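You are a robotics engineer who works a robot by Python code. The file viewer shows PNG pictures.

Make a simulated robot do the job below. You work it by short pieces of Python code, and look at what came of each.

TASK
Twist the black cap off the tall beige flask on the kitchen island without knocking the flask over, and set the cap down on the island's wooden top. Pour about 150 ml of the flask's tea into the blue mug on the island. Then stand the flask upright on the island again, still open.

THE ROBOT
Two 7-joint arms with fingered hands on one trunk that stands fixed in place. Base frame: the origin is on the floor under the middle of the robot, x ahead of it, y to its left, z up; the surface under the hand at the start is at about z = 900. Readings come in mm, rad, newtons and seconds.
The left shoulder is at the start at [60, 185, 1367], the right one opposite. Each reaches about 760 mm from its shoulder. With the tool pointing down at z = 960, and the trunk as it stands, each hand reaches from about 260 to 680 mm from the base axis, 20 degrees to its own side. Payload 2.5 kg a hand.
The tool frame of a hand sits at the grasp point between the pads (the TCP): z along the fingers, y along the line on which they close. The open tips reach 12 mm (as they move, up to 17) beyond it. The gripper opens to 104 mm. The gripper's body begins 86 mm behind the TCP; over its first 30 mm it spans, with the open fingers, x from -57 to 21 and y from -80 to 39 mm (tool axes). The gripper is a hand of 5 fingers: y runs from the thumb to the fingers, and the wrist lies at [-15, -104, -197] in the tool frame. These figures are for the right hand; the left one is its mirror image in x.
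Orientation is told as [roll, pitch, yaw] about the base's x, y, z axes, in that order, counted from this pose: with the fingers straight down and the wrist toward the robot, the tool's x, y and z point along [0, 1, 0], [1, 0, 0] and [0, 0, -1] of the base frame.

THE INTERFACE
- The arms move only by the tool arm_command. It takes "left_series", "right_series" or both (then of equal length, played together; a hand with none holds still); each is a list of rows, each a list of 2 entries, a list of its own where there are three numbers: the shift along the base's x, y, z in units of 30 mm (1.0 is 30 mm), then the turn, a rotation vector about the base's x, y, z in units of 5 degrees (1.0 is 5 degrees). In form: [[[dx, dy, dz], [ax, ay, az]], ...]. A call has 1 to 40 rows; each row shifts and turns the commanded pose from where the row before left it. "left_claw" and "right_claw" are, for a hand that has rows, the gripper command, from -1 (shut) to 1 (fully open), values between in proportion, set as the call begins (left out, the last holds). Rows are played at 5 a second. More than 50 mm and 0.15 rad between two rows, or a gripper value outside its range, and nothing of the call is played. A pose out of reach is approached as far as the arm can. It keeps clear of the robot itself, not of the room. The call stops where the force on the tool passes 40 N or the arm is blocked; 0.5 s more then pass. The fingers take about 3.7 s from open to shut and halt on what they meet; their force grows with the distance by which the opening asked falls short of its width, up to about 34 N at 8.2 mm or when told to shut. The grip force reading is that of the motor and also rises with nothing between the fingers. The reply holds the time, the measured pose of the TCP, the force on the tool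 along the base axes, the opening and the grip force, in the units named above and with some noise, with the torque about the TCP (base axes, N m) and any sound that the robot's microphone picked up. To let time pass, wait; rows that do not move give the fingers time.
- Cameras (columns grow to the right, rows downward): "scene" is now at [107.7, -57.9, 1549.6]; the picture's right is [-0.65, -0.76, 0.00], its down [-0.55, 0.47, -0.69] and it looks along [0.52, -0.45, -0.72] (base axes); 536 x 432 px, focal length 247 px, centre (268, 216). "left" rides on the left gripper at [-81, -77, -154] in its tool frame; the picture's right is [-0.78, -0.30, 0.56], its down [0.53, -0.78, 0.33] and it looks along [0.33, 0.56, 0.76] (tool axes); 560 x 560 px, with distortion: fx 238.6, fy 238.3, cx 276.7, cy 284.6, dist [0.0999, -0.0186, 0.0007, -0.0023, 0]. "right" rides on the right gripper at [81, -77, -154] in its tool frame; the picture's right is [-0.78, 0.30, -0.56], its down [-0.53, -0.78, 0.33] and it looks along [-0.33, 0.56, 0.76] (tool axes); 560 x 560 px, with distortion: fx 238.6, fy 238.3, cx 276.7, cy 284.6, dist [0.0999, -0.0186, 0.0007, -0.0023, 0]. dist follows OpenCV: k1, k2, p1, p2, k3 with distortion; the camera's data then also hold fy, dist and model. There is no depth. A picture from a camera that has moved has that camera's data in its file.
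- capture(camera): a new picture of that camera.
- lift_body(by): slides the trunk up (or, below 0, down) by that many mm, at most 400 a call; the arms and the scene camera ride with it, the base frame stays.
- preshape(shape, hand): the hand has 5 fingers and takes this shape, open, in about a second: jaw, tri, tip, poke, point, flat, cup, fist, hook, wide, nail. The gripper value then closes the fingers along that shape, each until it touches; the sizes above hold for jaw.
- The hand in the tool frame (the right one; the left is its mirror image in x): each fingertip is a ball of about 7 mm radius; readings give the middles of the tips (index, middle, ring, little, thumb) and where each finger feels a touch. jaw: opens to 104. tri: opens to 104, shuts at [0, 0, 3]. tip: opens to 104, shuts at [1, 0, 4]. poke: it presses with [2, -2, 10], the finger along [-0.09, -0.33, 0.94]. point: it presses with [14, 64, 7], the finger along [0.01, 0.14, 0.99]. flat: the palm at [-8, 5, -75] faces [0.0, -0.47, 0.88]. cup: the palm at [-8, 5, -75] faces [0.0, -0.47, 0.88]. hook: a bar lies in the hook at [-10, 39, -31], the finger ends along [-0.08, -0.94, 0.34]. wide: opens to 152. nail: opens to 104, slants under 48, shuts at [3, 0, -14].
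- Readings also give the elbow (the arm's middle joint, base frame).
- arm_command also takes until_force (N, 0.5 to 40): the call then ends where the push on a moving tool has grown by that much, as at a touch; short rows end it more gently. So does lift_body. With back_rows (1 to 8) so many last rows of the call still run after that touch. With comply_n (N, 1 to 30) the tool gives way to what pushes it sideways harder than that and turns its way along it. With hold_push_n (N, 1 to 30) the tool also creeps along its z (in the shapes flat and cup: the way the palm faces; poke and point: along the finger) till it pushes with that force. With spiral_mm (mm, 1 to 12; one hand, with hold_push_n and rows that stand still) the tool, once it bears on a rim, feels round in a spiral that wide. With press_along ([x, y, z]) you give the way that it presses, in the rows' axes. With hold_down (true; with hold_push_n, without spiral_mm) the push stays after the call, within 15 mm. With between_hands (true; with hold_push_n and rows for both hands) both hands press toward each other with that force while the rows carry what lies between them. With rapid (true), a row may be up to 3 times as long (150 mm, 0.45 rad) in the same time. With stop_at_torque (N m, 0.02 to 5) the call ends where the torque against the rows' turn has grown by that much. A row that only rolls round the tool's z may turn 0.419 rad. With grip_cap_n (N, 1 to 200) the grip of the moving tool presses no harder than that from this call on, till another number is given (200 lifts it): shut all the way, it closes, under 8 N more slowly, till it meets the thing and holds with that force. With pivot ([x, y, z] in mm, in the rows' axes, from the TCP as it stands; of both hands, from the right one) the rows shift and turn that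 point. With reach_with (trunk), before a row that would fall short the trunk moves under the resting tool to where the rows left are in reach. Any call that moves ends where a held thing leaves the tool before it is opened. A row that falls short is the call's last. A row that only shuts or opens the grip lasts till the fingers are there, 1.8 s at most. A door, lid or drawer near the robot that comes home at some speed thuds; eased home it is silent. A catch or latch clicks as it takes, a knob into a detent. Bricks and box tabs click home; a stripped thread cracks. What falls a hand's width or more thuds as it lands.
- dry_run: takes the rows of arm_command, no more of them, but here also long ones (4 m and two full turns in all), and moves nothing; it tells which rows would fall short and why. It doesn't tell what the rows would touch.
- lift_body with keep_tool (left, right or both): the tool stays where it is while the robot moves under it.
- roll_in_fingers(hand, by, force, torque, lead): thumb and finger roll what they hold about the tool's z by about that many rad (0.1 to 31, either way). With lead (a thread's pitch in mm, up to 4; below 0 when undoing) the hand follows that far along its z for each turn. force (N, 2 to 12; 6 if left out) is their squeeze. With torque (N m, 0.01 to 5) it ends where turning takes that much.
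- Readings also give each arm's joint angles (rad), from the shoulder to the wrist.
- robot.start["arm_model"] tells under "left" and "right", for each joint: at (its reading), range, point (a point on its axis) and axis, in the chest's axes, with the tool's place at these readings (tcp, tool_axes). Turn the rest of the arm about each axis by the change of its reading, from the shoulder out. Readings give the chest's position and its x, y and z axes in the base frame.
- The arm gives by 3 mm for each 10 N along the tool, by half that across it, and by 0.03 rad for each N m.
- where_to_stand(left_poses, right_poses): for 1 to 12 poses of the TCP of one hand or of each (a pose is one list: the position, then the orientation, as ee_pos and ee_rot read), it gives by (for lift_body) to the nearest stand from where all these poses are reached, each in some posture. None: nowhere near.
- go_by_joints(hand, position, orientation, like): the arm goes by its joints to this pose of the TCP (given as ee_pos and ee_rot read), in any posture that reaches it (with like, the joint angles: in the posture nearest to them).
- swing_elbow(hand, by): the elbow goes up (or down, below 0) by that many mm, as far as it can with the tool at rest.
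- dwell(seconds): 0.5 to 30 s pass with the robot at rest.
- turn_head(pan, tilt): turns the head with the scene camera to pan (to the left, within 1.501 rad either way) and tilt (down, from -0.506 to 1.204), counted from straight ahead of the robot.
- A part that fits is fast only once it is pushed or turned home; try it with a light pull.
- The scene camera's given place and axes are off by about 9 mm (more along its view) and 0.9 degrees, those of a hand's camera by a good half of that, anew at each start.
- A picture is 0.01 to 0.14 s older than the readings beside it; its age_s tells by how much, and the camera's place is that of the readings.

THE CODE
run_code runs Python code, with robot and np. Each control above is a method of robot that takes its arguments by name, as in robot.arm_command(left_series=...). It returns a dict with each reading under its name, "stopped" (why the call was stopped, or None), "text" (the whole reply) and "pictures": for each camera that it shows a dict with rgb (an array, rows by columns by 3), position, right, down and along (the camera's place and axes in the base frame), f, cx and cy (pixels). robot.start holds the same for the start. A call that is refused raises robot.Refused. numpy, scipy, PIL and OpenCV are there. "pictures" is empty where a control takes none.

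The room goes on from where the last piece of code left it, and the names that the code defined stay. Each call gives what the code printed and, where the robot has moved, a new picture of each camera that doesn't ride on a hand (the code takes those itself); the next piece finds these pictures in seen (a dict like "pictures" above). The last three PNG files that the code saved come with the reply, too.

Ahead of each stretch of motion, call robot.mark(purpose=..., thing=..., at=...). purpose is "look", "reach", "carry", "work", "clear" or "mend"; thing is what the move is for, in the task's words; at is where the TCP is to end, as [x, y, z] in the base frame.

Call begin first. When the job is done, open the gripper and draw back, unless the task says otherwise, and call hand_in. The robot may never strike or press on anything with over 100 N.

Request:
begin()

```text
The code runs in /workdir/runs/start0.
t: 0.0
left_ee_pos: [378.3, -63.2, 1375.5]
left_ee_rot: [0.002, 0.0, -0.002]
left_force: [0.0, -0.3, -0.4]
left_torque: [-0.01, 0.0, -0.01]
left_gripper_width: 103.6
left_grasp_force: 0.1
left_shape: jaw
left_fingertips: [[-6.3, 57.4, 2.6], [10.9, 58.5, 3.9], [28.3, 59.7, -0.1], [42.5, 56.8, -19.6], [-0.3, -58.9, 1.9]]
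left_joint angles: [2.232, 0.161, -1.461, 1.709, -1.539, 1.681, -1.59]
left_elbow: [271.2, 207.7, 1532.5]
right_ee_pos: [329.1, -417.5, 1304.2]
right_ee_rot: [0.0, -0.001, 0.0]
right_force: [-0.2, -0.6, 0.2]
right_torque: [0.01, 0.02, -0.01]
right_gripper_width: 103.8
right_grasp_force: 0.0
right_shape: jaw
right_fingertips: [[5.1, 57.6, 2.9], [-10.5, 59.1, 4.5], [-27.4, 59.2, -0.5], [-42.8, 57.1, -18.9], [0.0, -59.5, 1.7]]
right_joint angles: [0.077, 1.203, 0.86, 1.972, 1.374, -1.922, 0.122]
right_elbow: [78.0, -441.9, 1284.0]
trunk travel left (down, up): [-762.0, 178.0]
chest position: [-0.8, 0.3, 1365.9]
chest axes: [[1.0, 0.0, 0.0], [0.0, 1.0, 0.0], [0.0, 0.0, 1.0]]
head pan, tilt: [-0.709, 0.808]
at 0 s; pictures: scene
```

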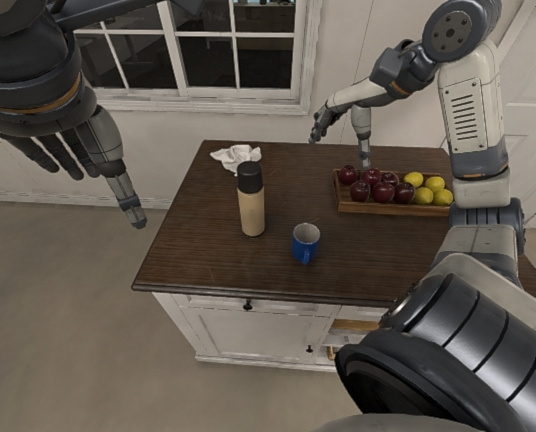

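```python
import json
from PIL import Image
s=robot.start
for k,v in s.items():
    if k not in('pictures','text'): print(k,v)
print(s['pictures'].keys())
for k,v in s['pictures']['scene'].items():
    if k!='rgb': print(k,v)
def save(p,name,scale=2,box=None):
    im=Image.fromarray(np.asarray(p['rgb'],dtype=np.uint8))
    if box: im=im.crop(box)
    im=im.resize((int(im.width*scale),int(im.height*scale)),Image.LANCZOS); im.save(name)
P0={}
for c in ['scene','left','right']:
    r=robot.capture(camera=c); P0[c]=r['pictures'][c]
    print({k:v for k,v in P0[c].items() if k!='rgb'})
    save(P0[c],c+'.png')
```

```text
stopped None
t 0.0
left_ee_pos [378.3, -63.2, 1375.5]
left_ee_rot [0.002, 0.0, -0.002]
left_force [0.0, -0.3, -0.4]
left_torque [-0.01, 0.0, -0.01]
left_gripper_width 103.6
left_grasp_force 0.1
left_shape jaw
left_fingertips [[-6.3, 57.4, 2.6], [10.9, 58.5, 3.9], [28.3, 59.7, -0.1], [42.5, 56.8, -19.6], [-0.3, -58.9, 1.9]]
left_joint angles [2.232, 0.161, -1.461, 1.709, -1.539, 1.681, -1.59]
left_elbow [271.2, 207.7, 1532.5]
right_ee_pos [329.1, -417.5, 1304.2]
right_ee_rot [0.0, -0.001, 0.0]
right_force [-0.2, -0.6, 0.2]
right_torque [0.01, 0.02, -0.01]
right_gripper_width 103.8
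right_grasp_force 0.0
right_shape jaw
right_fingertips [[5.1, 57.6, 2.9], [-10.5, 59.1, 4.5], [-27.4, 59.2, -0.5], [-42.8, 57.1, -18.9], [0.0, -59.5, 1.7]]
right_joint angles [0.077, 1.203, 0.86, 1.972, 1.374, -1.922, 0.122]
right_elbow [78.0, -441.9, 1284.0]
trunk travel left (down, up) [-762.0, 178.0]
chest position [-0.8, 0.3, 1365.9]
chest axes [[1.0, 0.0, 0.0], [0.0, 1.0, 0.0], [0.0, 0.0, 1.0]]
head pan, tilt [-0.709, 0.808]
arm_model {'left': {'at': [2.23228, 0.15987, -1.46014, 1.70885, -1.53973, 1.68093, -1.58965], 'range': [[-1.15192, 2.96706], [-0.40143, 2.56563], [-2.56563, 2.56563], [0.03491, 2.51327], [-2.86234, 2.86234], [-2.00713, 2.00713], [-3.00197, 3.00197]], 'point': [[60.0, 126.2, 0.0], [60.0, 185.0, 0.0], [123.1, 197.9, 49.1], [271.5, 208.4, 167.4], [282.8, 126.1, 188.2], [273.9, -49.6, 205.7], [307.0, -49.6, 161.8]], 'axis': [[0.0, -1.0, 0.0], [-0.6143, 0.0, 0.7891], [-0.779, -0.1592, -0.6064], [0.6244, -0.109, -0.7735], [0.0507, 0.9938, -0.0992], [0.7985, 0.0193, 0.6017], [-0.6018, -0.0001, 0.7986]], 'slides': [False, False, False, False, False, False, False], 'tcp': [378.3, -64.6, 8.5], 'tool_axes': [[-0.0004, 1.0, -0.0002], [1.0, 0.0004, 0.0], [0.0, -0.0002, -1.0]]}, 'right': {'at': [0.07697, 1.20271, 0.8601, 1.97275, 1.37375, -1.92178, 0.12147], 'range': [[-1.15192, 2.96706], [-0.40143, 2.56563], [-2.56563, 2.56563], [0.03491, 2.51327], [-2.86234, 2.86234], [-2.00713, 2.00713], [-3.00197, 3.00197]], 'point': [[60.0, -126.2, 0.0], [60.0, -185.0, 0.0], [62.2, -260.6, -29.1], [79.4, -442.4, -81.8], [129.3, -452.2, -12.9], [224.3, -432.1, 134.8], [257.4, -432.1, 90.8]], 'axis': [[0.0, -1.0, 0.0], [-0.997, 0.0, -0.0769], [0.0277, -0.933, -0.3587], [-0.8025, -0.2347, 0.5486], [0.5377, 0.114, 0.8354], [0.0965, -0.9926, 0.0733], [0.6016, -0.0005, -0.7988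]], 'slides': [False, False, False, False, False, False, False], 'tcp': [328.7, -417.2, -62.5], 'tool_axes': [[0.0003, 1.0, -0.0004], [1.0, -0.0003, -0.0003], [-0.0003, -0.0004, -1.0]]}}
dict_keys(['scene', 'right', 'left'])
position [ 107.7  -57.9 1549.6]
right [-0.6503 -0.7596  0.    ]
down [-0.5492  0.4701 -0.691 ]
along [ 0.5249 -0.4494 -0.7229]
f 246.9
cx 268.0
cy 216.0
age_s 0.044
{'position': array([ 107.7,  -57.9, 1549.6]), 'right': array([-0.6503, -0.7596,  0.    ]), 'down': array([-0.5492,  0.4701, -0.691 ]), 'along': array([ 0.5249, -0.4494, -0.7229]), 'f': 246.9, 'cx': 268.0, 'cy': 216.0, 'age_s': 0.044}
{'position': array([ 300.5, -146. , 1529. ]), 'right': array([-0.2953, -0.7762, -0.5569]), 'down': array([-0.7767,  0.5346, -0.3332]), 'along': array([ 0.5564,  0.3341, -0.7608]), 'f': 238.6, 'cx': 276.7, 'cy': 284.6, 'fy': 238.3, 'dist': array([ 0.0999, -0.0186,  0.0007, -0.0023,  0.    ]), 'model': 'radial', 'age_s': 0.026}
{'position': array([ 252.3, -335.8, 1456.4]), 'right': array([ 0.2955, -0.7752,  0.5583]), 'down': array([-0.777 , -0.5351, -0.3316]), 'along': array([ 0.5558, -0.3358, -0.7605]), 'f': 238.6, 'cx': 276.7, 'cy': 284.6, 'fy': 238.3, 'dist': array([ 0.0999, -0.0186,  0.0007, -0.0023,  0.    ]), 'model': 'radial', 'age_s': 0.048}
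at 0 s; pictures: scene.png, left.png, right.png
```

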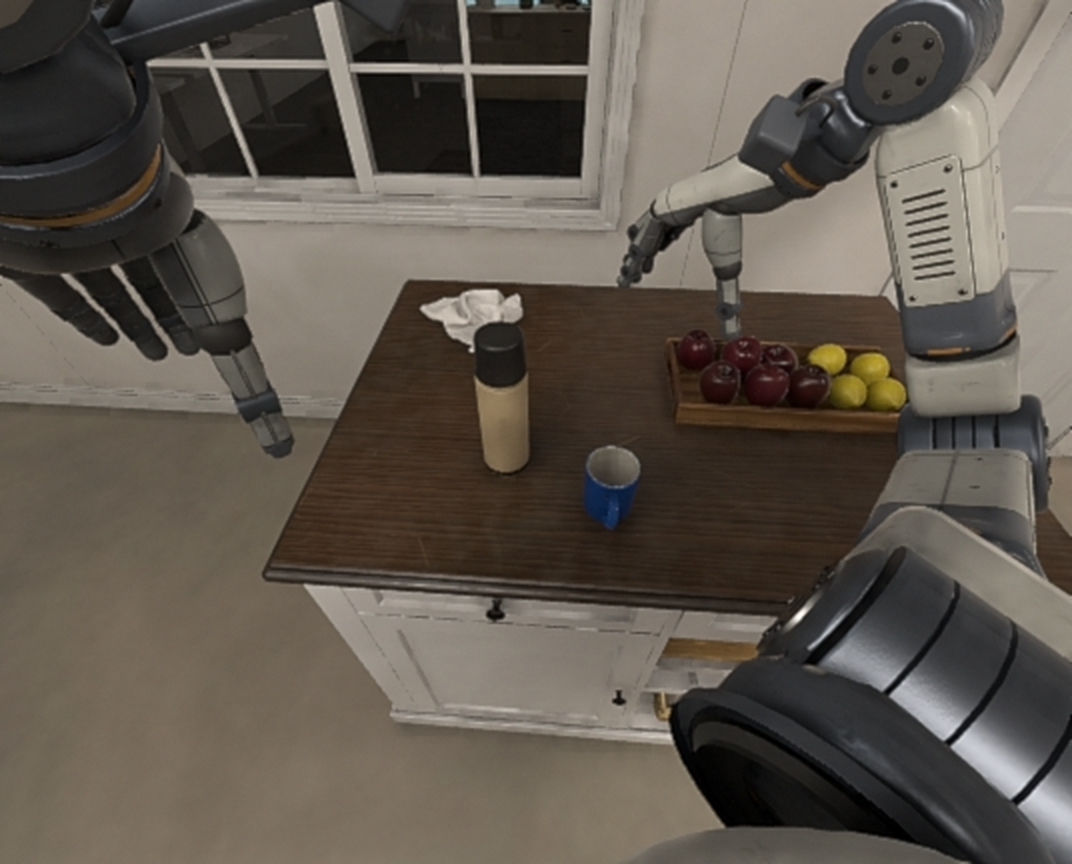

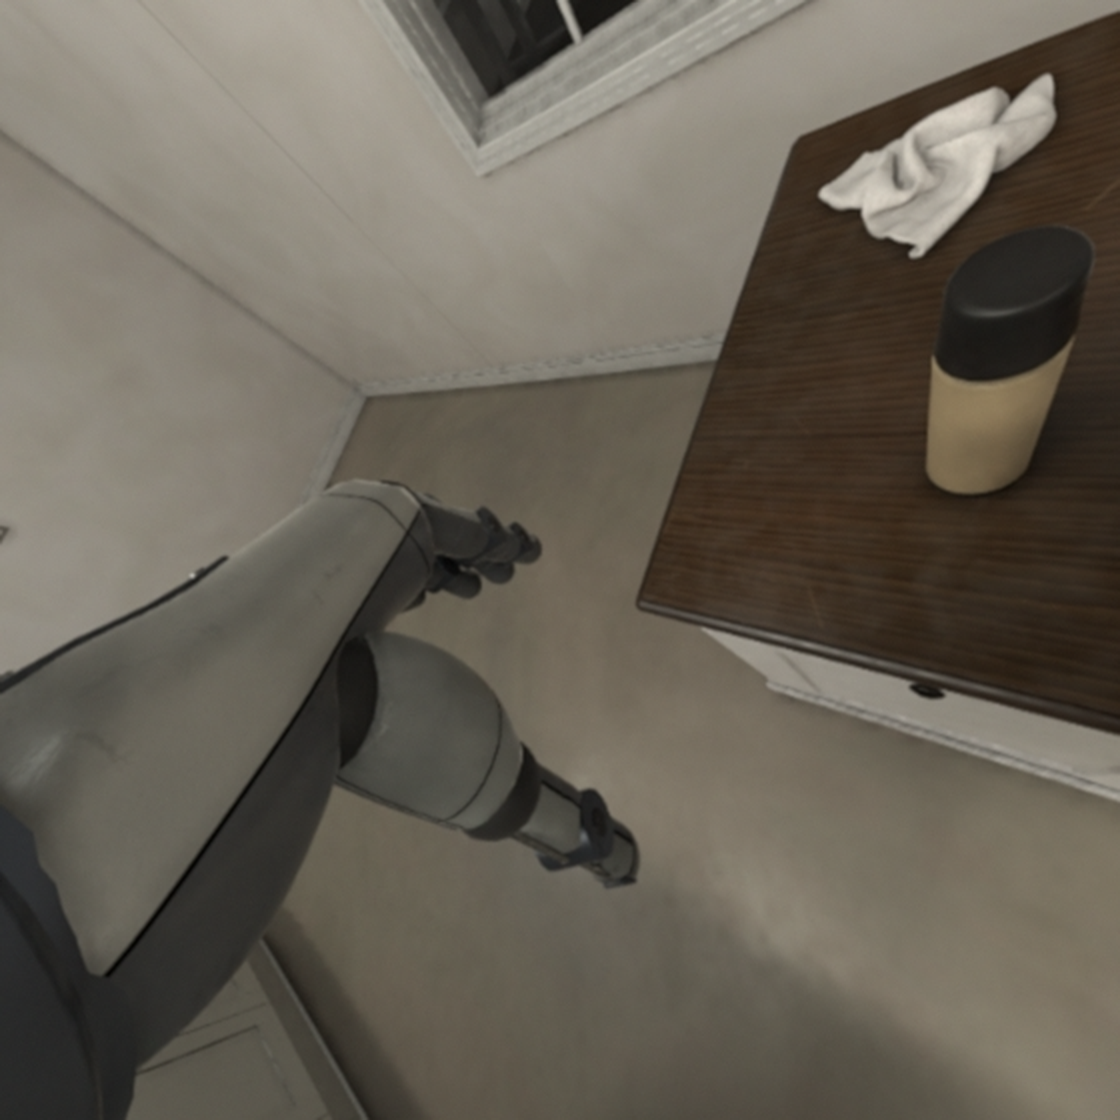

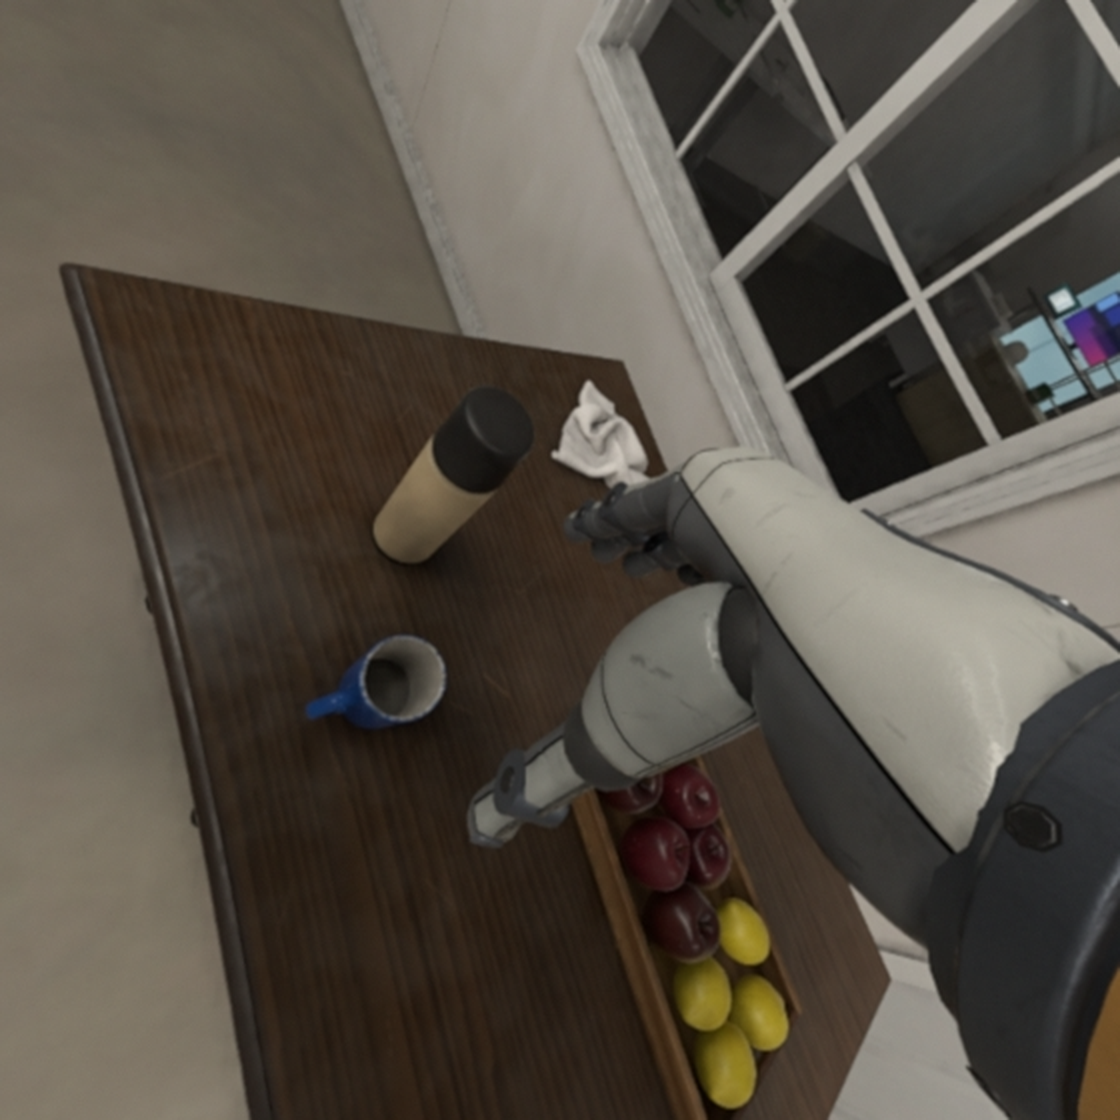

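```python
import cv2
from PIL import ImageDraw
from scipy.spatial.transform import Rotation as Rot
from scipy.optimize import least_squares
def Kof(p): return np.array([[p['f'],0,p['cx']],[0,p.get('fy',p['f']),p['cy']],[0,0,1.]])
def Dof(p): return np.array(p.get('dist',np.zeros(5)),float)
def Rc(p): return np.array([p['right'],p['down'],p['along']],float)
def ray(p,u,v):
    x=cv2.undistortPointsIter(np.array([[[u,v]]],float),Kof(p),Dof(p),None,None,(3,100,1e-9))[0,0]
    d=Rc(p).T@np.array([x[0],x[1],1]); return np.array(p['position'],float),d/np.linalg.norm(d)
def proj(p,X):
    X=np.atleast_2d(X).astype(float); Y=(X-p['position'])@Rc(p).T
    return cv2.projectPoints(Y.reshape(-1,1,3),np.zeros(3),np.zeros(3),Kof(p),Dof(p))[0].reshape(-1,2)
def onz(p,u,v,z):
    o,d=ray(p,u,v); return o+d*(z-o[2])/d[2]
def tri(obs):
    A=np.zeros((3,3));b=np.zeros(3);rs=[ray(*o) for o in obs]
    for o,d in rs:
        M=np.eye(3)-np.outer(d,d);A+=M;b+=M@o
    X=np.linalg.solve(A,b); return X,[np.linalg.norm(np.cross(X-o,d)) for o,d in rs]
def zoom(p,name,box,scale=8,curves=(),gain=1.0,grid=10):
    a=np.asarray(p['rgb']).astype(float)
    if gain!=1: a=255*(a/255)**(1/gain)
    im=Image.fromarray(a.clip(0,255).astype(np.uint8)).crop(box)
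    im=im.resize((int(im.width*scale),int(im.height*scale)),Image.BICUBIC); d=ImageDraw.Draw(im)
    for u in range((box[0]//grid+1)*grid,box[2],grid):
        x=(u-box[0]+.5)*scale; d.line([x,0,x,8],fill='yellow'); d.text((x-8,10),str(u),fill='yellow')
    for v in range((box[1]//grid+1)*grid,box[3],grid):
        y=(v-box[1]+.5)*scale; d.line([0,y,8,y],fill='yellow'); d.text((10,y-5),str(v),fill='yellow')
    for C in curves:
        uv=(proj(p,C)-np.array(box[:2])+.5)*scale
        for x,y in uv: d.ellipse([x-1,y-1,x+1,y+1],fill='red')
    if name: im.save(name)
    return im
np.set_printoptions(precision=3,suppress=True,linewidth=160)
zoom(P0['scene'],'a.png',(215,150,335,275),8,gain=1.5)
zoom(P0['left'],'b.png',(440,100,560,260),6,gain=1.5)
zoom(P0['right'],'c.png',(140,180,290,380),5,gain=1.5)
print(tri([(P0['scene'],249.5,168),(P0['left'],510,136),(P0['right'],249.5,211)]))
print(tri([(P0['scene'],132,286),(P0['left'],319,301),(P0['right'],33,133)]))
print(tri([(P0['scene'],204,140.5),(P0['left'],400,68),(P0['right'],311,180.5)]))
print(tri([(P0['scene'],306,233),(P0['right'],201,339)]))
```

```text
(array([ 544.981, -368.672, 1174.366]), [np.float64(2.41011169974685), np.float64(0.9991440713220479), np.float64(2.9206386283499985)])
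(array([619.513,  15.873, 906.655]), [np.float64(2.998149310880412), np.float64(2.9855948273652357), np.float64(3.0402152551554846)])
(array([1180.253, -551.017,  915.546]), [np.float64(2.550602131081644), np.float64(0.5155515804410026), np.float64(3.0648717362091196)])
(array([ 378.919, -430.578, 1011.445]), [np.float64(0.9255289560186111), np.float64(0.9255289560185185)])
at 0 s; pictures: a.png, b.png, c.png
```

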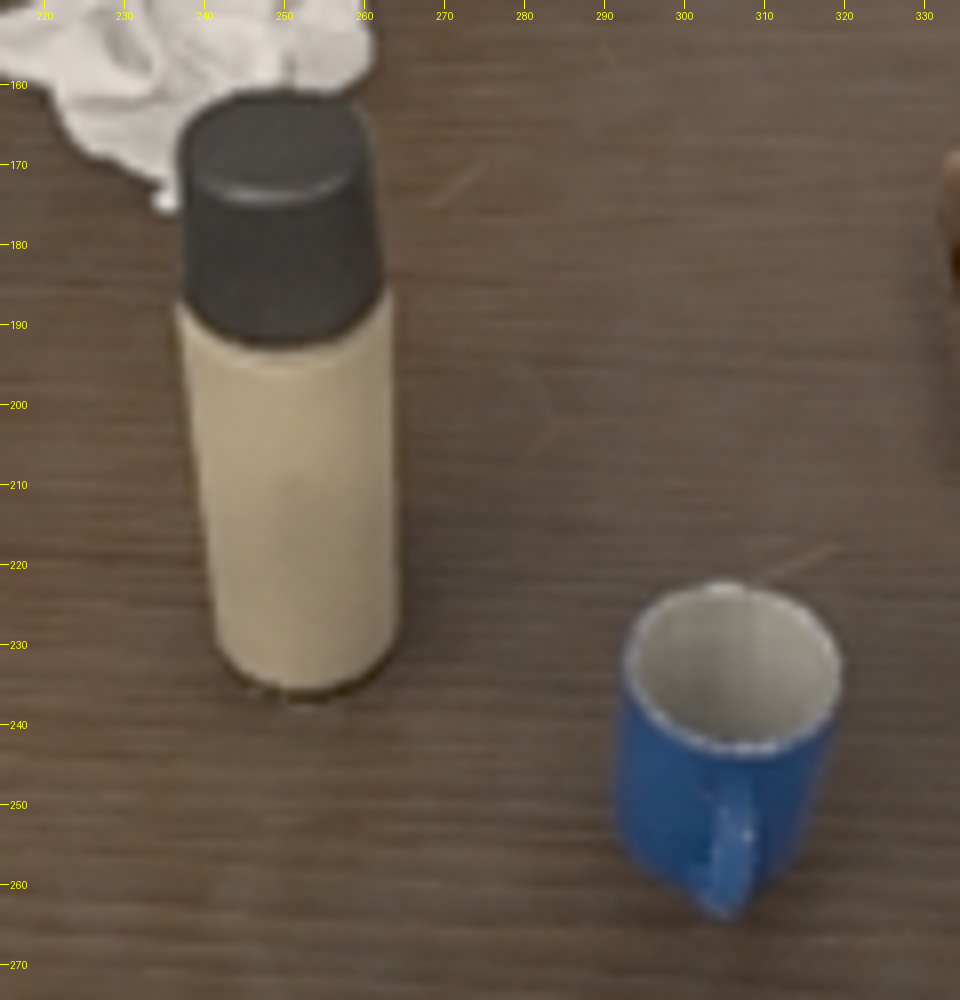

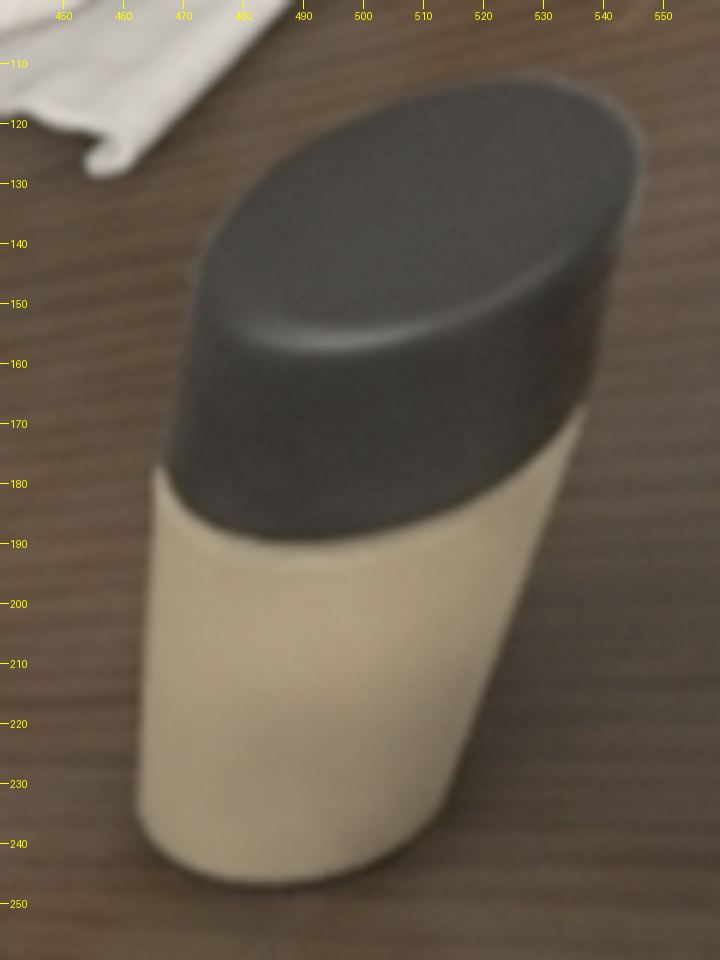

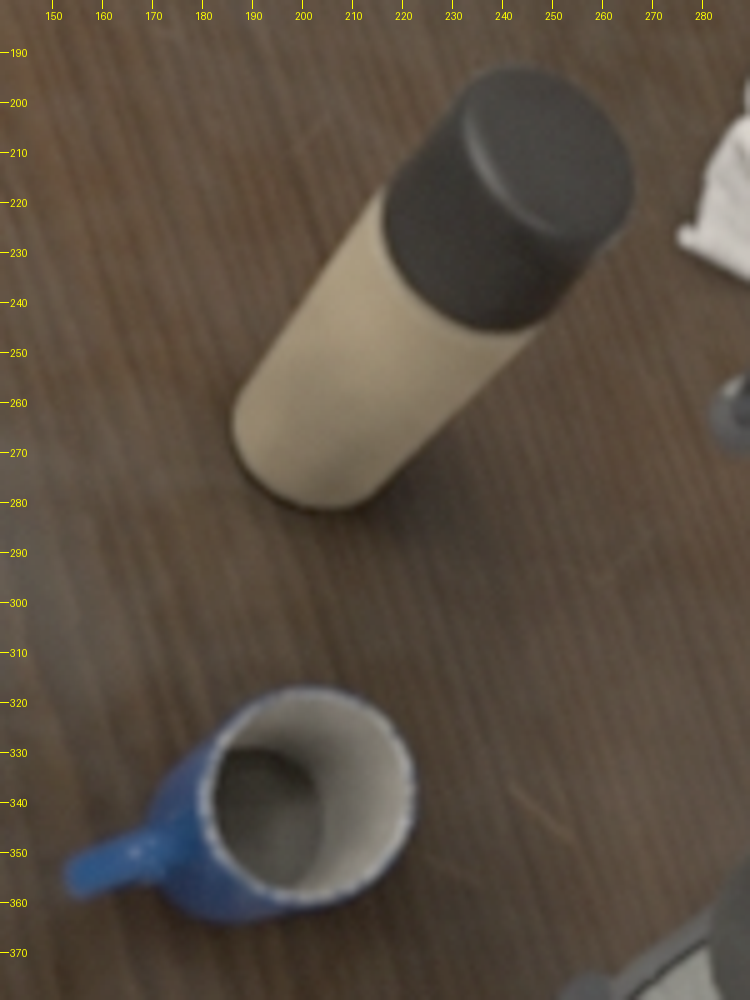

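```python
def uz(pts,box,sc): return [(box[0]+x/sc-.5,box[1]+y/sc-.5) for x,y in pts]
def circ(c,r,z,n=90):
    a=np.linspace(0,2*np.pi,n); return np.c_[c[0]+r*np.cos(a),c[1]+r*np.sin(a),np.full(n,z)]
bs,bl,br=(215,150),(440,100),(140,180)
O={
'scene':dict(top=uz([(180,140),(215,103),(275,87),(335,96),(367,125)],bs,8),
  capb=uz([(182,303),(220,336),(280,350),(340,336),(384,297)],bs,8),
  base=uz([(219,645),(250,677),(305,690),(360,676),(395,635)],bs,8),
  side=uz([(183,350),(199,490),(214,620),(392,330),(395,480),(398,600)],bs,8),
  rim=uz([(622,660),(650,607),(725,581),(805,608),(843,672),(820,735),(760,756),(670,732)],bs,8)),
'left':dict(top=uz([(200,240),(280,160),(400,98),(520,75),(610,98),(646,160)],bl,6),
  capb=uz([(166,478),(210,525),(300,543),(420,522),(520,470),(578,410)],bl,6),
  base=uz([(142,825),(190,870),(270,885),(360,868),(430,822)],bl,6),
  side=uz([(154,500),(146,650),(139,790),(570,460),(510,620),(455,770)],bl,6)),
'right':dict(top=uz([(470,85),(520,66),(580,88),(622,135),(635,190),(620,230)],br,5),
  capb=uz([(384,195),(387,250),(430,305),(490,332),(535,325)],br,5),
  base=uz([(234,415),(243,462),(280,495),(330,509),(375,495)],br,5),
  side=uz([(365,212),(305,300),(248,383),(520,350),(455,415),(395,476)],br,5),
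  rim=uz([(198,800),(225,725),(310,686),(385,715),(418,795),(390,870),(310,906),(230,875)],br,5),
  floor=uz([(240,748),(290,762),(323,815),(315,865),(295,888)],br,5))}
PT=[dict(scene=(132,286),left=(319,301),right=(33,133)),dict(scene=(204,140.5),left=(400,68),right=(311,180.5)),
    dict(scene=uz([(165,202)],bs,8)[0],left=uz([(100,165)],bl,6)[0],right=uz([(686,236)],br,5)[0])]
def adj(p,e):
    q=dict(p); R=Rot.from_rotvec(e[3:]).as_matrix()
    q['position']=p['position']+e[:3]
    for k in('right','down','along'): q[k]=R@p[k]
    return q
def sided(p,u,v,c):
    o,d=ray(p,u,v); n=np.array([-d[1],d[0]]);n/=np.linalg.norm(n); return abs(n@(np.array(c[:2])-o[:2]))
def res(x):
    fx,fy,z0,rb,zc,rc,zt,rt,mx,my,mz,mr,fr=x[:13]; out=[]
    for i,c in enumerate(O):
        e=x[13+6*i:19+6*i]; p=adj(P0[c],e); k=1 if c=='scene' else .55
        out+=list(e[:3]/(5*k))+list(e[3:]/(.009*k))
        for n,(cc,r,z) in dict(top=((fx,fy),rt,zt),capb=((fx,fy),rc,zc),base=((fx,fy),rb,z0+3),rim=((mx,my),mr,mz),floor=((mx,my),fr,z0+7)).items():
            for u,v in O[c].get(n,[]): out.append((np.linalg.norm(onz(p,u,v,z)[:2]-cc)-r)/.8)
        for u,v in O[c]['side']: out.append((sided(p,u,v,(fx,fy))-rb)/.8)
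    for pt in PT:
        X,er=tri([(adj(P0[c],x[13+6*i:19+6*i]),*pt[c]) for i,c in enumerate(O)]); out+=[a/3 for a in er]
    return out
f=least_squares(res,np.r_[545,-369,905,36,1115,34,1172,30,379,-431,1010,39,30,np.zeros(18)],x_scale=np.r_[np.ones(13),np.tile([1,1,1,.002,.002,.002],3)])
print(f.x[:13],f.x[13:].reshape(3,6),f.cost); print(np.sqrt(np.diag(np.linalg.inv(f.jac.T@f.jac)))[:13])
F0=f.x
Q0={c:adj(P0[c],F0[13+6*i:19+6*i]) for i,c in enumerate(O)}
for uv in [(132,286),(204,140.5),(390,302),(443,148),(338,211),(334,172),(450,216),(236,176),(260,158)]:
    print(uv,onz(Q0['scene'],*uv,F0[2]))
```

```text
[ 548.356 -367.038  936.952   37.38  1118.983   35.98  1176.348   32.134  375.813 -426.413 1023.371   38.787   30.972] [[ 1.323 -0.218  5.561  0.     0.003  0.004]
 [ 2.672 -1.593 -3.366 -0.003 -0.002  0.003]
 [-3.073  1.659  1.684  0.003  0.    -0.002]] 24.240994075510326
[5.14  3.219 9.405 0.619 6.457 0.716 5.641 0.627 2.939 3.767 7.773 0.629 0.854]
(132, 286) [594.903  12.554 936.952]
(204, 140.5) [1144.201 -530.055  936.952]
(390, 302) [ 116.632 -482.112  936.952]
(443, 148) [  361.826 -1352.15    936.952]
(338, 211) [ 415.587 -643.885  936.952]
(334, 172) [ 571.735 -813.204  936.952]
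(450, 216) [ 149.496 -920.874  936.952]
(236, 176) [ 812.609 -485.782  936.952]
(260, 158) [ 850.89  -642.979  936.952]
at 0 s; pictures: none, as the robot has not moved
```

```python
def avgcap(c,n=6):
    ps=[robot.capture(camera=c)['pictures'][c] for _ in range(n)]
    p=dict(ps[-1]); p['rgb']=np.mean([q['rgb'] for q in ps],0)
    for k in('position','right','down','along'): p[k]=np.mean([q[k] for q in ps],0)
    return p
A0={c:avgcap(c) for c in O}
print([np.abs(A0[c]['rgb']-P0[c]['rgb']).mean() for c in O])
def sheet(ims,name,cols=3):
    w=max(i.width for i in ims);h=max(i.height for i in ims);rows=(len(ims)+cols-1)//cols
    S=Image.new('RGB',(w*cols,h*rows))
    for k,i in enumerate(ims): S.paste(i,((k%cols)*w,(k//cols)*h))
    S.save(name)
def zc(p,u,v,h=25,sc=8,**k): return zoom(p,None,(u-h,v-h,u+h,v+h),sc,**k)
sheet([zc(A0['scene'],211,275,gain=1.8),zc(A0['left'],408,305,gain=1.8),zc(A0['right'],95,233,gain=1.8),
zc(A0['scene'],140,285,gain=1.8),zc(A0['left'],325,300,gain=1.8),zc(A0['right'],40,140,gain=1.8),
zc(A0['scene'],314,220,gain=1.8),zc(A0['right'],247,342,gain=1.8),zc(A0['scene'],252,232,gain=1.8)],'a.png')
```

```text
[np.float64(0.6564918463239358), np.float64(1.099407242063492), np.float64(1.8565118339002267)]
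at 0 s; pictures: a.png
```

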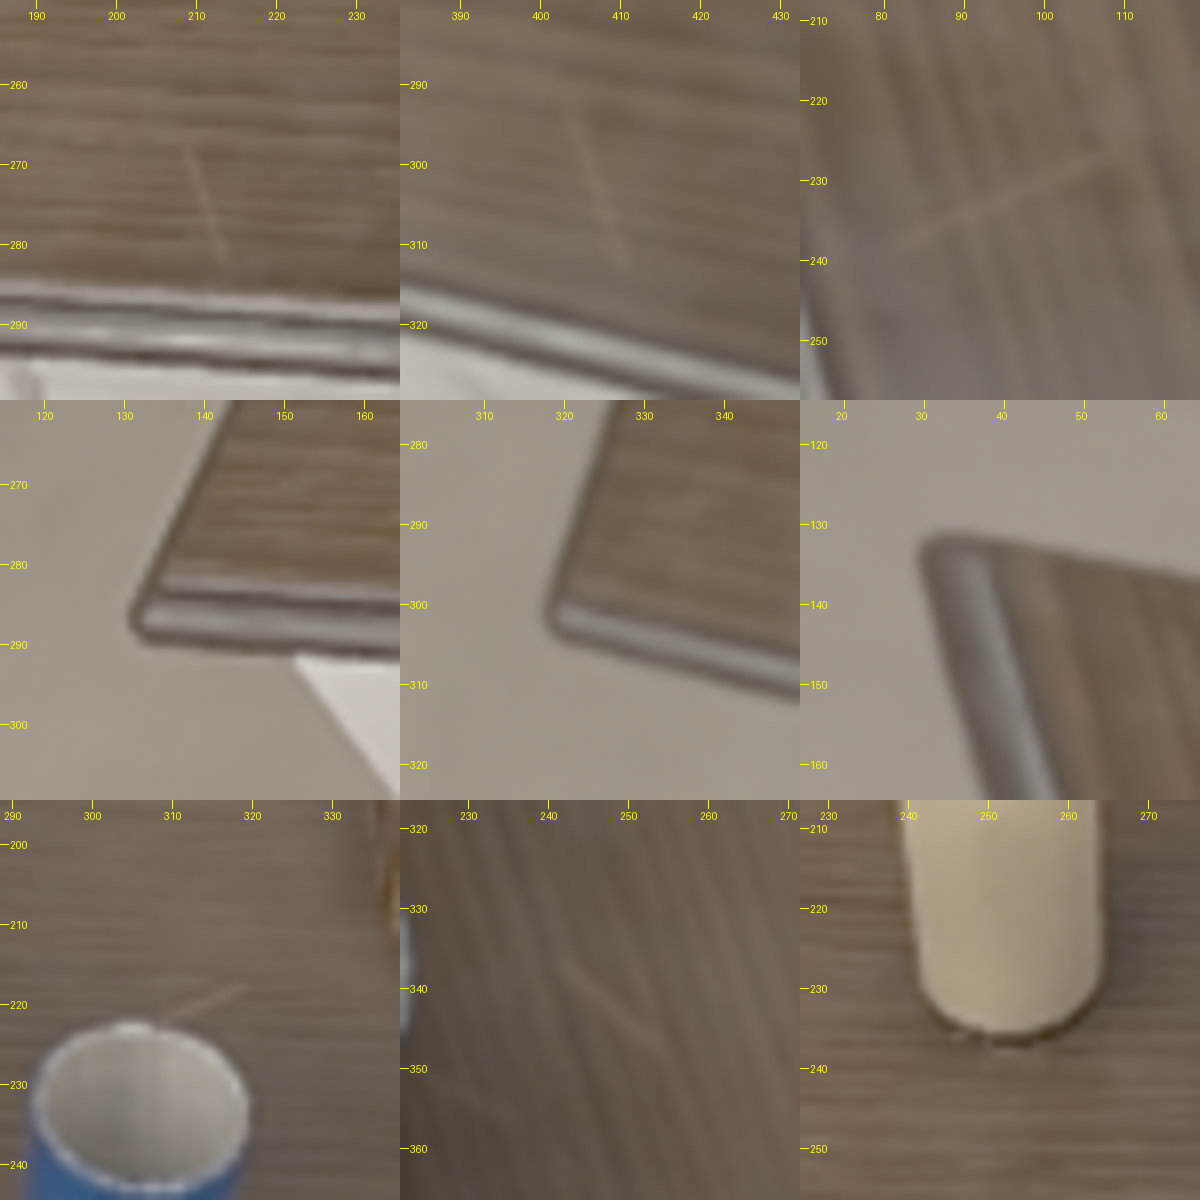

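```python
T2=[dict(scene=(209,267.5),left=(404,293),right=(109,226.5)),dict(scene=(213.3,282),left=(411,313),right=(82,238.5)),dict(scene=(319,217.7),right=(254,348.5)),dict(scene=(133.5,286.7),left=(320,301),right=(33.5,134.5))]+PT
for pt in T2:
    print(tri([(P0[c],*pt[c]) for c in pt]),tri([(Q0[c],*pt[c]) for c in pt])[0])
AM=s['arm_model']
R0=np.array([[0,1,0],[1,0,0],[0,0,-1.]]).T
def rpy2R(r): return Rot.from_euler('xyz',r).as_matrix()@R0
def R2rpy(R): return Rot.from_matrix(R@R0.T).as_euler('xyz')
def rod(a,t):
    K=np.array([[0,-a[2],a[1]],[a[2],0,-a[0]],[-a[1],a[0],0]]); return np.eye(3)+np.sin(t)*K+(1-np.cos(t))*K@K
_M={h:dict(at=np.array(AM[h]['at']),P=np.array(AM[h]['point']),A=np.array([np.array(a)/np.linalg.norm(a) for a in AM[h]['axis']]),tcp=np.array(AM[h]['tcp']),T=np.array(AM[h]['tool_axes']).T,rng=np.array(AM[h]['range'])) for h in AM}
def fk(h,q,cz=1366):
    m=_M[h];R=np.eye(3);t=np.array([0,0,cz],float);pts=[]
    for i in range(7):
        pts.append(R@m['P'][i]+t)
        Ri=rod(m['A'][i],q[i]-m['at'][i]); t=t+R@(m['P'][i]-Ri@m['P'][i]); R=R@Ri
    return R@m['tcp']+t,R@m['T'],np.array(pts)
for h in AM:
    p,R,pts=fk(h,s[h+'_joint angles']);print(p,pts,(pts-p)@R)
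    p,R,pts=fk(h,np.zeros(7));print('zero',p,R,pts)
print([m for m in dir(robot) if not m.startswith('_')])
```

```text
(array([ 518.745, -179.296,  922.473]), [np.float64(2.2116964149667475), np.float64(4.828194366801605), np.float64(5.441526891751391)]) [ 517.17  -178.797  928.185]
(array([ 471.37 , -164.703,  919.94 ]), [np.float64(1.6715854314950502), np.float64(3.6934511032613315), np.float64(4.3298508069274195)]) [ 470.013 -164.437  926.008]
(array([ 440.61 , -574.864,  925.413]), [np.float64(1.1514818303157435), np.float64(1.1514818303156735)]) [ 433.315 -564.1    942.317]
(array([618.021,  13.98 , 904.474]), [np.float64(4.228098699521153), np.float64(2.540327511456532), np.float64(3.4910874393123015)]) [615.619  13.354 909.751]
(array([619.513,  15.873, 906.655]), [np.float64(2.998149310880412), np.float64(2.9855948273652357), np.float64(3.0402152551554846)]) [617.158  15.267 911.828]
(array([1180.253, -551.017,  915.546]), [np.float64(2.550602131081644), np.float64(0.5155515804410026), np.float64(3.0648717362091196)]) [1194.42  -554.155  908.306]
(array([ 831.685, -496.143,  924.23 ]), [np.float64(1.0392010020655011), np.float64(2.4723286120242385), np.float64(1.8141445059874364)]) [ 834.762 -495.907  923.356]
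[ 378.479  -64.12  1374.269] [[  60.     126.2   1366.   ]
 [  60.     185.    1366.   ]
 [ 123.102  197.99  1415.073]
 [ 271.537  208.703 1533.311]
 [ 282.952  126.416 1554.101]
 [ 274.287  -49.296 1571.592]
 [ 307.337  -49.247 1527.655]] [[ 190.76  -318.205    8.661]
 [ 249.56  -318.123    8.671]
 [ 262.471 -255.059  -40.471]
 [ 272.999 -106.743 -158.875]
 [ 190.7    -95.465 -179.691]
 [  15.002 -104.394 -197.203]
 [  14.998  -71.294 -153.303]]
zero [ 24.662 170.058 615.608] [[ 0.     0.799 -0.602]
 [ 1.     0.     0.   ]
 [ 0.    -0.602 -0.799]] [[  60.     126.2   1366.   ]
 [  60.     185.    1366.   ]
 [  59.982  185.008 1285.013]
 [  79.944  185.    1095.992]
 [  59.977  185.065 1012.715]
 [  60.029  185.052  835.922]
 [  60.014  185.043  780.942]]
[ 328.668 -417.268 1303.503] [[  60.    -126.2   1366.   ]
 [  60.    -185.    1366.   ]
 [  62.199 -260.608 1336.922]
 [  79.398 -442.424 1284.274]
 [ 129.311 -452.265 1353.159]
 [ 224.354 -432.248 1500.842]
 [ 257.433 -432.237 1456.826]] [[ 290.839 -268.987  -62.186]
 [ 232.039 -268.932  -62.207]
 [ 156.423 -266.64   -33.156]
 [ -25.394 -249.231   19.416]
 [ -35.165 -199.363  -49.511]
 [ -15.01  -104.455 -197.263]
 [ -14.983  -71.342 -153.273]]
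zero [  24.736 -170.098  615.524] [[ 0.     0.799 -0.602]
 [ 1.    -0.    -0.   ]
 [-0.    -0.602 -0.799]] [[  60.    -126.2   1366.   ]
 [  60.    -185.    1366.   ]
 [  59.956 -184.975 1284.963]
 [  79.985 -184.946 1095.957]
 [  60.008 -185.007 1012.685]
 [  60.059 -185.079  835.925]
 [  60.026 -185.057  780.865]]
['Refused', 'start']
at 0 s; pictures: none, as the robot has not moved
```

```python
def Rz(d): return Rot.from_euler('z',d,degrees=True).as_matrix()
def Rside(psi):
    z=np.array([np.cos(np.radians(psi)),np.sin(np.radians(psi)),0]);x=np.array([0,0,1.]);return np.c_[x,np.cross(z,x),z]
def row(p0,Ra,p1,Rb):
    return [list(map(float,(np.array(p1)-p0)/30)),list(map(float,np.degrees(Rot.from_matrix(Rb@Ra.T).as_rotvec())/5))]
def rows_of(poses): return [row(*poses[i],*poses[i+1]) for i in range(len(poses)-1)]
CMD={h:(np.array(s[h+'_ee_pos']),rpy2R(s[h+'_ee_rot'])) for h in('left','right')}
for W in [(380,-80,1170),(420,-150,1170),(468,-215,1150)]:
  for sg in(-1,1):
    ps=[CMD['left'],(np.array(W),R0)]+[(np.array(W),Rz(sg*a)@R0) for a in range(15,271,15)]
    r=robot.dry_run(left_series=rows_of(ps)); print(W,sg,r['text'][:900]);print()
print(r.keys())
```

```text
(380, -80, 1170) -1 left hand would fall short: row 7, 8, 9, 10, 11, 12, 13, 14, 15, 16, 17, 18 (row 7: joint 7 at its end (1 is at the shoulder); short by 0.0 mm and 0.244 rad; another posture of the arm reaches the last pose; with reach_with the robot looks for a place from which the rows are in reach)
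left fingertips at the last pose, as now bent (base frame): [[386.0, -23.0, 1167.0], [369.0, -22.0, 1166.0], [352.0, -21.0, 1169.0], [337.0, -24.0, 1188.0], [380.0, -140.0, 1168.0]]

(380, -80, 1170) 1 left hand would fall short: row 8, 9, 10, 11 (row 8: joint 2, 6 at its end (1 is at the shoulder); short by 2.0 mm and 0.14 rad; another posture of the arm reaches the last pose; with reach_with the robot looks for a place from which the rows are in reach)
left fingertips at the last pose, as now bent (base frame): [[374.0, -139.0, 1167.0], [391.0, -140.0, 1166.0], [408.0, -141.0, 1169.0], [423.0, -138.0, 1188.0], [380.0, -22.0, 1168.0]]

(420, -150, 1170) -1 left hand would fall short: row 7, 8, 9, 10, 11, 12, 13, 14, 15, 16, 17, 18, 19 (row 7: joint 7 at its end (1 is at the shoulder); short by 1.0 mm and 0.314 rad; no clear posture reaches the last pose from here; it does with the tool turned by [-0.524, 0.0, 0.0] rad about the base axes; with reach_with the robot looks for a place from which the rows are in reach)
left fingertips at the last pose, as now bent (base frame): [[426.0, -93.0, 1167.0], [409.0, -92.0, 1166.0], [392.0, -91.0, 1169.0], [377.0, -94.0, 1188.0], [420.0, -210.0, 1168.0]]

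(420, -150, 1170) 1 left hand would fall short: row 4, 5, 6, 7, 8, 9, 10, 11, 12, 13, 14, 15, 16, 17, 18, 19 (row 4: joint 2 at its end (1 is at the shoulder); short by 1.0 mm and 0.157 rad; another posture of the arm reaches the last pose; with reach_with the robot looks for a place from which the rows are in reach)
left fingertips at the last pose, as now bent (base frame): [[414.0, -209.0, 1167.0], [431.0, -210.0, 1166.0], [448.0, -211.0, 1169.0], [463.0, -208.0, 1188.0], [420.0, -92.0, 1168.0]]

(468, -215, 1150) -1 left hand would fall short: row 1, 6, 7, 8, 9, 10, 11, 12, 13, 14, 15, 16, 17, 18, 19 (row 1: joint 2 at its end (1 is at the shoulder); short by 13.0 mm and 0.0 rad; no clear posture reaches the last pose from here; with reach_with the robot looks for a place from which the rows are in reach)
left fingertips at the last pose, as now bent (base frame): [[474.0, -158.0, 1147.0], [457.0, -157.0, 1146.0], [440.0, -156.0, 1149.0], [425.0, -159.0, 1168.0], [468.0, -275.0, 1148.0]]

(468, -215, 1150) 1 left hand would fall short: row 1, 2, 3, 4, 5, 6, 7, 8, 9, 10, 11, 12, 13, 14, 15, 16, 17, 18, 19 (row 1: joint 2 at its end (1 is at the shoulder); short by 13.0 mm and 0.0 rad; another posture of the arm reaches the last pose; with reach_with the robot looks for a place from which the rows are in reach)
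left fingertips at the last pose, as now bent (base frame): [[462.0, -274.0, 1147.0], [479.0, -275.0, 1146.0], [496.0, -276.0, 1149.0], [511.0, -273.0, 1168.0], [468.0, -157.0, 1148.0]]

dict_keys(['stopped', 'text', 'left hand would fall short', 'left fingertips at the last pose, as now bent (base frame)', 'pictures'])
at 0 s; pictures: scene
```

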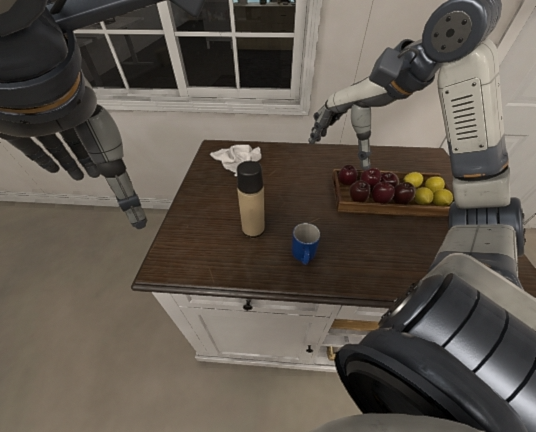

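```python
import re,time
def shortrows(r,h):
    t=r.get(h+' hand would fall short')
    if not t: return []
    t=str(t); m=re.match(r'\s*row ([\d, ]+)',t)
    return [int(a) for a in re.findall(r'\d+',m.group(1))] if m else t
t0=time.time()
for W in [(350,0,1170),(400,0,1170),(450,0,1170),(450,-80,1170),(500,-100,1180),(400,-50,1100),(400,-100,1100),(400,0,1100),(450,-130,1180),(500,-170,1180),(520,-160,1150),(400,80,1170)]:
  out=[]
  for sg in(-1,1):
    ps=[CMD['left'],(np.array(W),Rz(-30)@R0)]+[(np.array(W),Rz(-30+sg*a)@R0) for a in range(10,301 if sg>0 else 121,10)]
    r=robot.dry_run(left_series=rows_of(ps)); sr=shortrows(r,'left')
    out.append(([-30+sg*10*(k-1) for k in sr][:1],len(sr),re.findall(r'row \d+: ([^;]*);',r['text'])))
  print(W,out)
print(time.time()-t0)
```

```text
(350, 0, 1170) [([-80], 8, ['joint 7 at its end (1 is at the shoulder)']), ([], 0, [])]
(400, 0, 1170) [([-80], 8, ['joint 7 at its end (1 is at the shoulder)']), ([], 0, [])]
(450, 0, 1170) [([-70], 9, ['joint 7 at its end (1 is at the shoulder)']), ([140], 6, ['joint 2, 6 at its end (1 is at the shoulder)'])]
(450, -80, 1170) [([-70], 9, ['joint 7 at its end (1 is at the shoulder)']), ([80], 20, ['joint 2, 6 at its end (1 is at the shoulder)'])]
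(500, -100, 1180) [([-70], 9, ['joint 7 at its end (1 is at the shoulder)']), ([60], 22, ['joint 2 at its end (1 is at the shoulder)'])]
(400, -50, 1100) [([-100], 6, ['joint 3, 5 at its end (1 is at the shoulder)']), ([], 0, [])]
(400, -100, 1100) [([-80], 8, ['joint 7 at its end (1 is at the shoulder)']), ([80], 15, ['joint 2, 6 at its end (1 is at the shoulder)'])]
(400, 0, 1100) [([-80], 8, ['joint 7 at its end (1 is at the shoulder)']), ([], 0, [])]
(450, -130, 1180) [([-70], 9, ['joint 7 at its end (1 is at the shoulder)']), ([50], 23, ['joint 2 at its end (1 is at the shoulder)'])]
(500, -170, 1180) [([-70], 9, ['joint 7 at its end (1 is at the shoulder)']), ([20], 26, ['joint 2 at its end (1 is at the shoulder)'])]
(520, -160, 1150) [([-60], 10, ['joint 7 at its end (1 is at the shoulder)']), ([20], 26, ['joint 2 at its end (1 is at the shoulder)'])]
(400, 80, 1170) [([-70], 9, ['joint 7 at its end (1 is at the shoulder)']), ([], 0, [])]
16.664469718933105
at 0 s; pictures: scene
```

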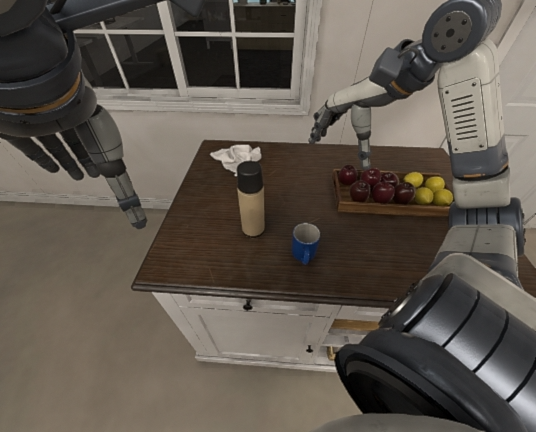

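```python
def rect(p,o,ex,ey,rx,ry,sc=4,gain=1.3,circles=()):
    xs=np.arange(rx[0],rx[1],1/sc);ys=np.arange(ry[1],ry[0],-1/sc)
    X,Y=np.meshgrid(xs,ys);W=np.array(o)+X[...,None]*np.array(ex)+Y[...,None]*np.array(ey)
    uv=proj(p,W.reshape(-1,3)).reshape(*X.shape,2).astype(np.float32)
    a=cv2.remap(np.asarray(p['rgb']).astype(np.float32),uv[...,0],uv[...,1],cv2.INTER_CUBIC).clip(0,255)
    im=Image.fromarray((255*(a/255)**(1/gain)).astype(np.uint8));d=ImageDraw.Draw(im)
    for x in range(int(np.ceil(rx[0]/20)*20),int(rx[1]),20):
        d.text(((x-rx[0])*sc-6,2),str(x),fill='yellow')
        for y in range(int(np.ceil(ry[0]/20)*20),int(ry[1]),20):
            u,v=(x-rx[0])*sc,(ry[1]-y)*sc;d.ellipse([u-1,v-1,u+1,v+1],fill='yellow');d.text((2,v-5),str(y),fill='yellow')
    for x,y,r in circles:
        u,v=(x-rx[0])*sc,(ry[1]-y)*sc;d.ellipse([u-r*sc,v-r*sc,u+r*sc,v+r*sc],outline='red')
    return im
pr,Rr=CMD['right']
cs=[(57.6,2.9,7),(-59.5,1.7,7),(0,-28,37.5)]
sheet([rect(A0[c],pr+Rr@[3,0,0],Rr[:,1],Rr[:,2],(-90,90),(-140,30),3.5,circles=cs) for c in('scene','right')],'a.png',2)
```

```text
at 0 s; pictures: a.png
```

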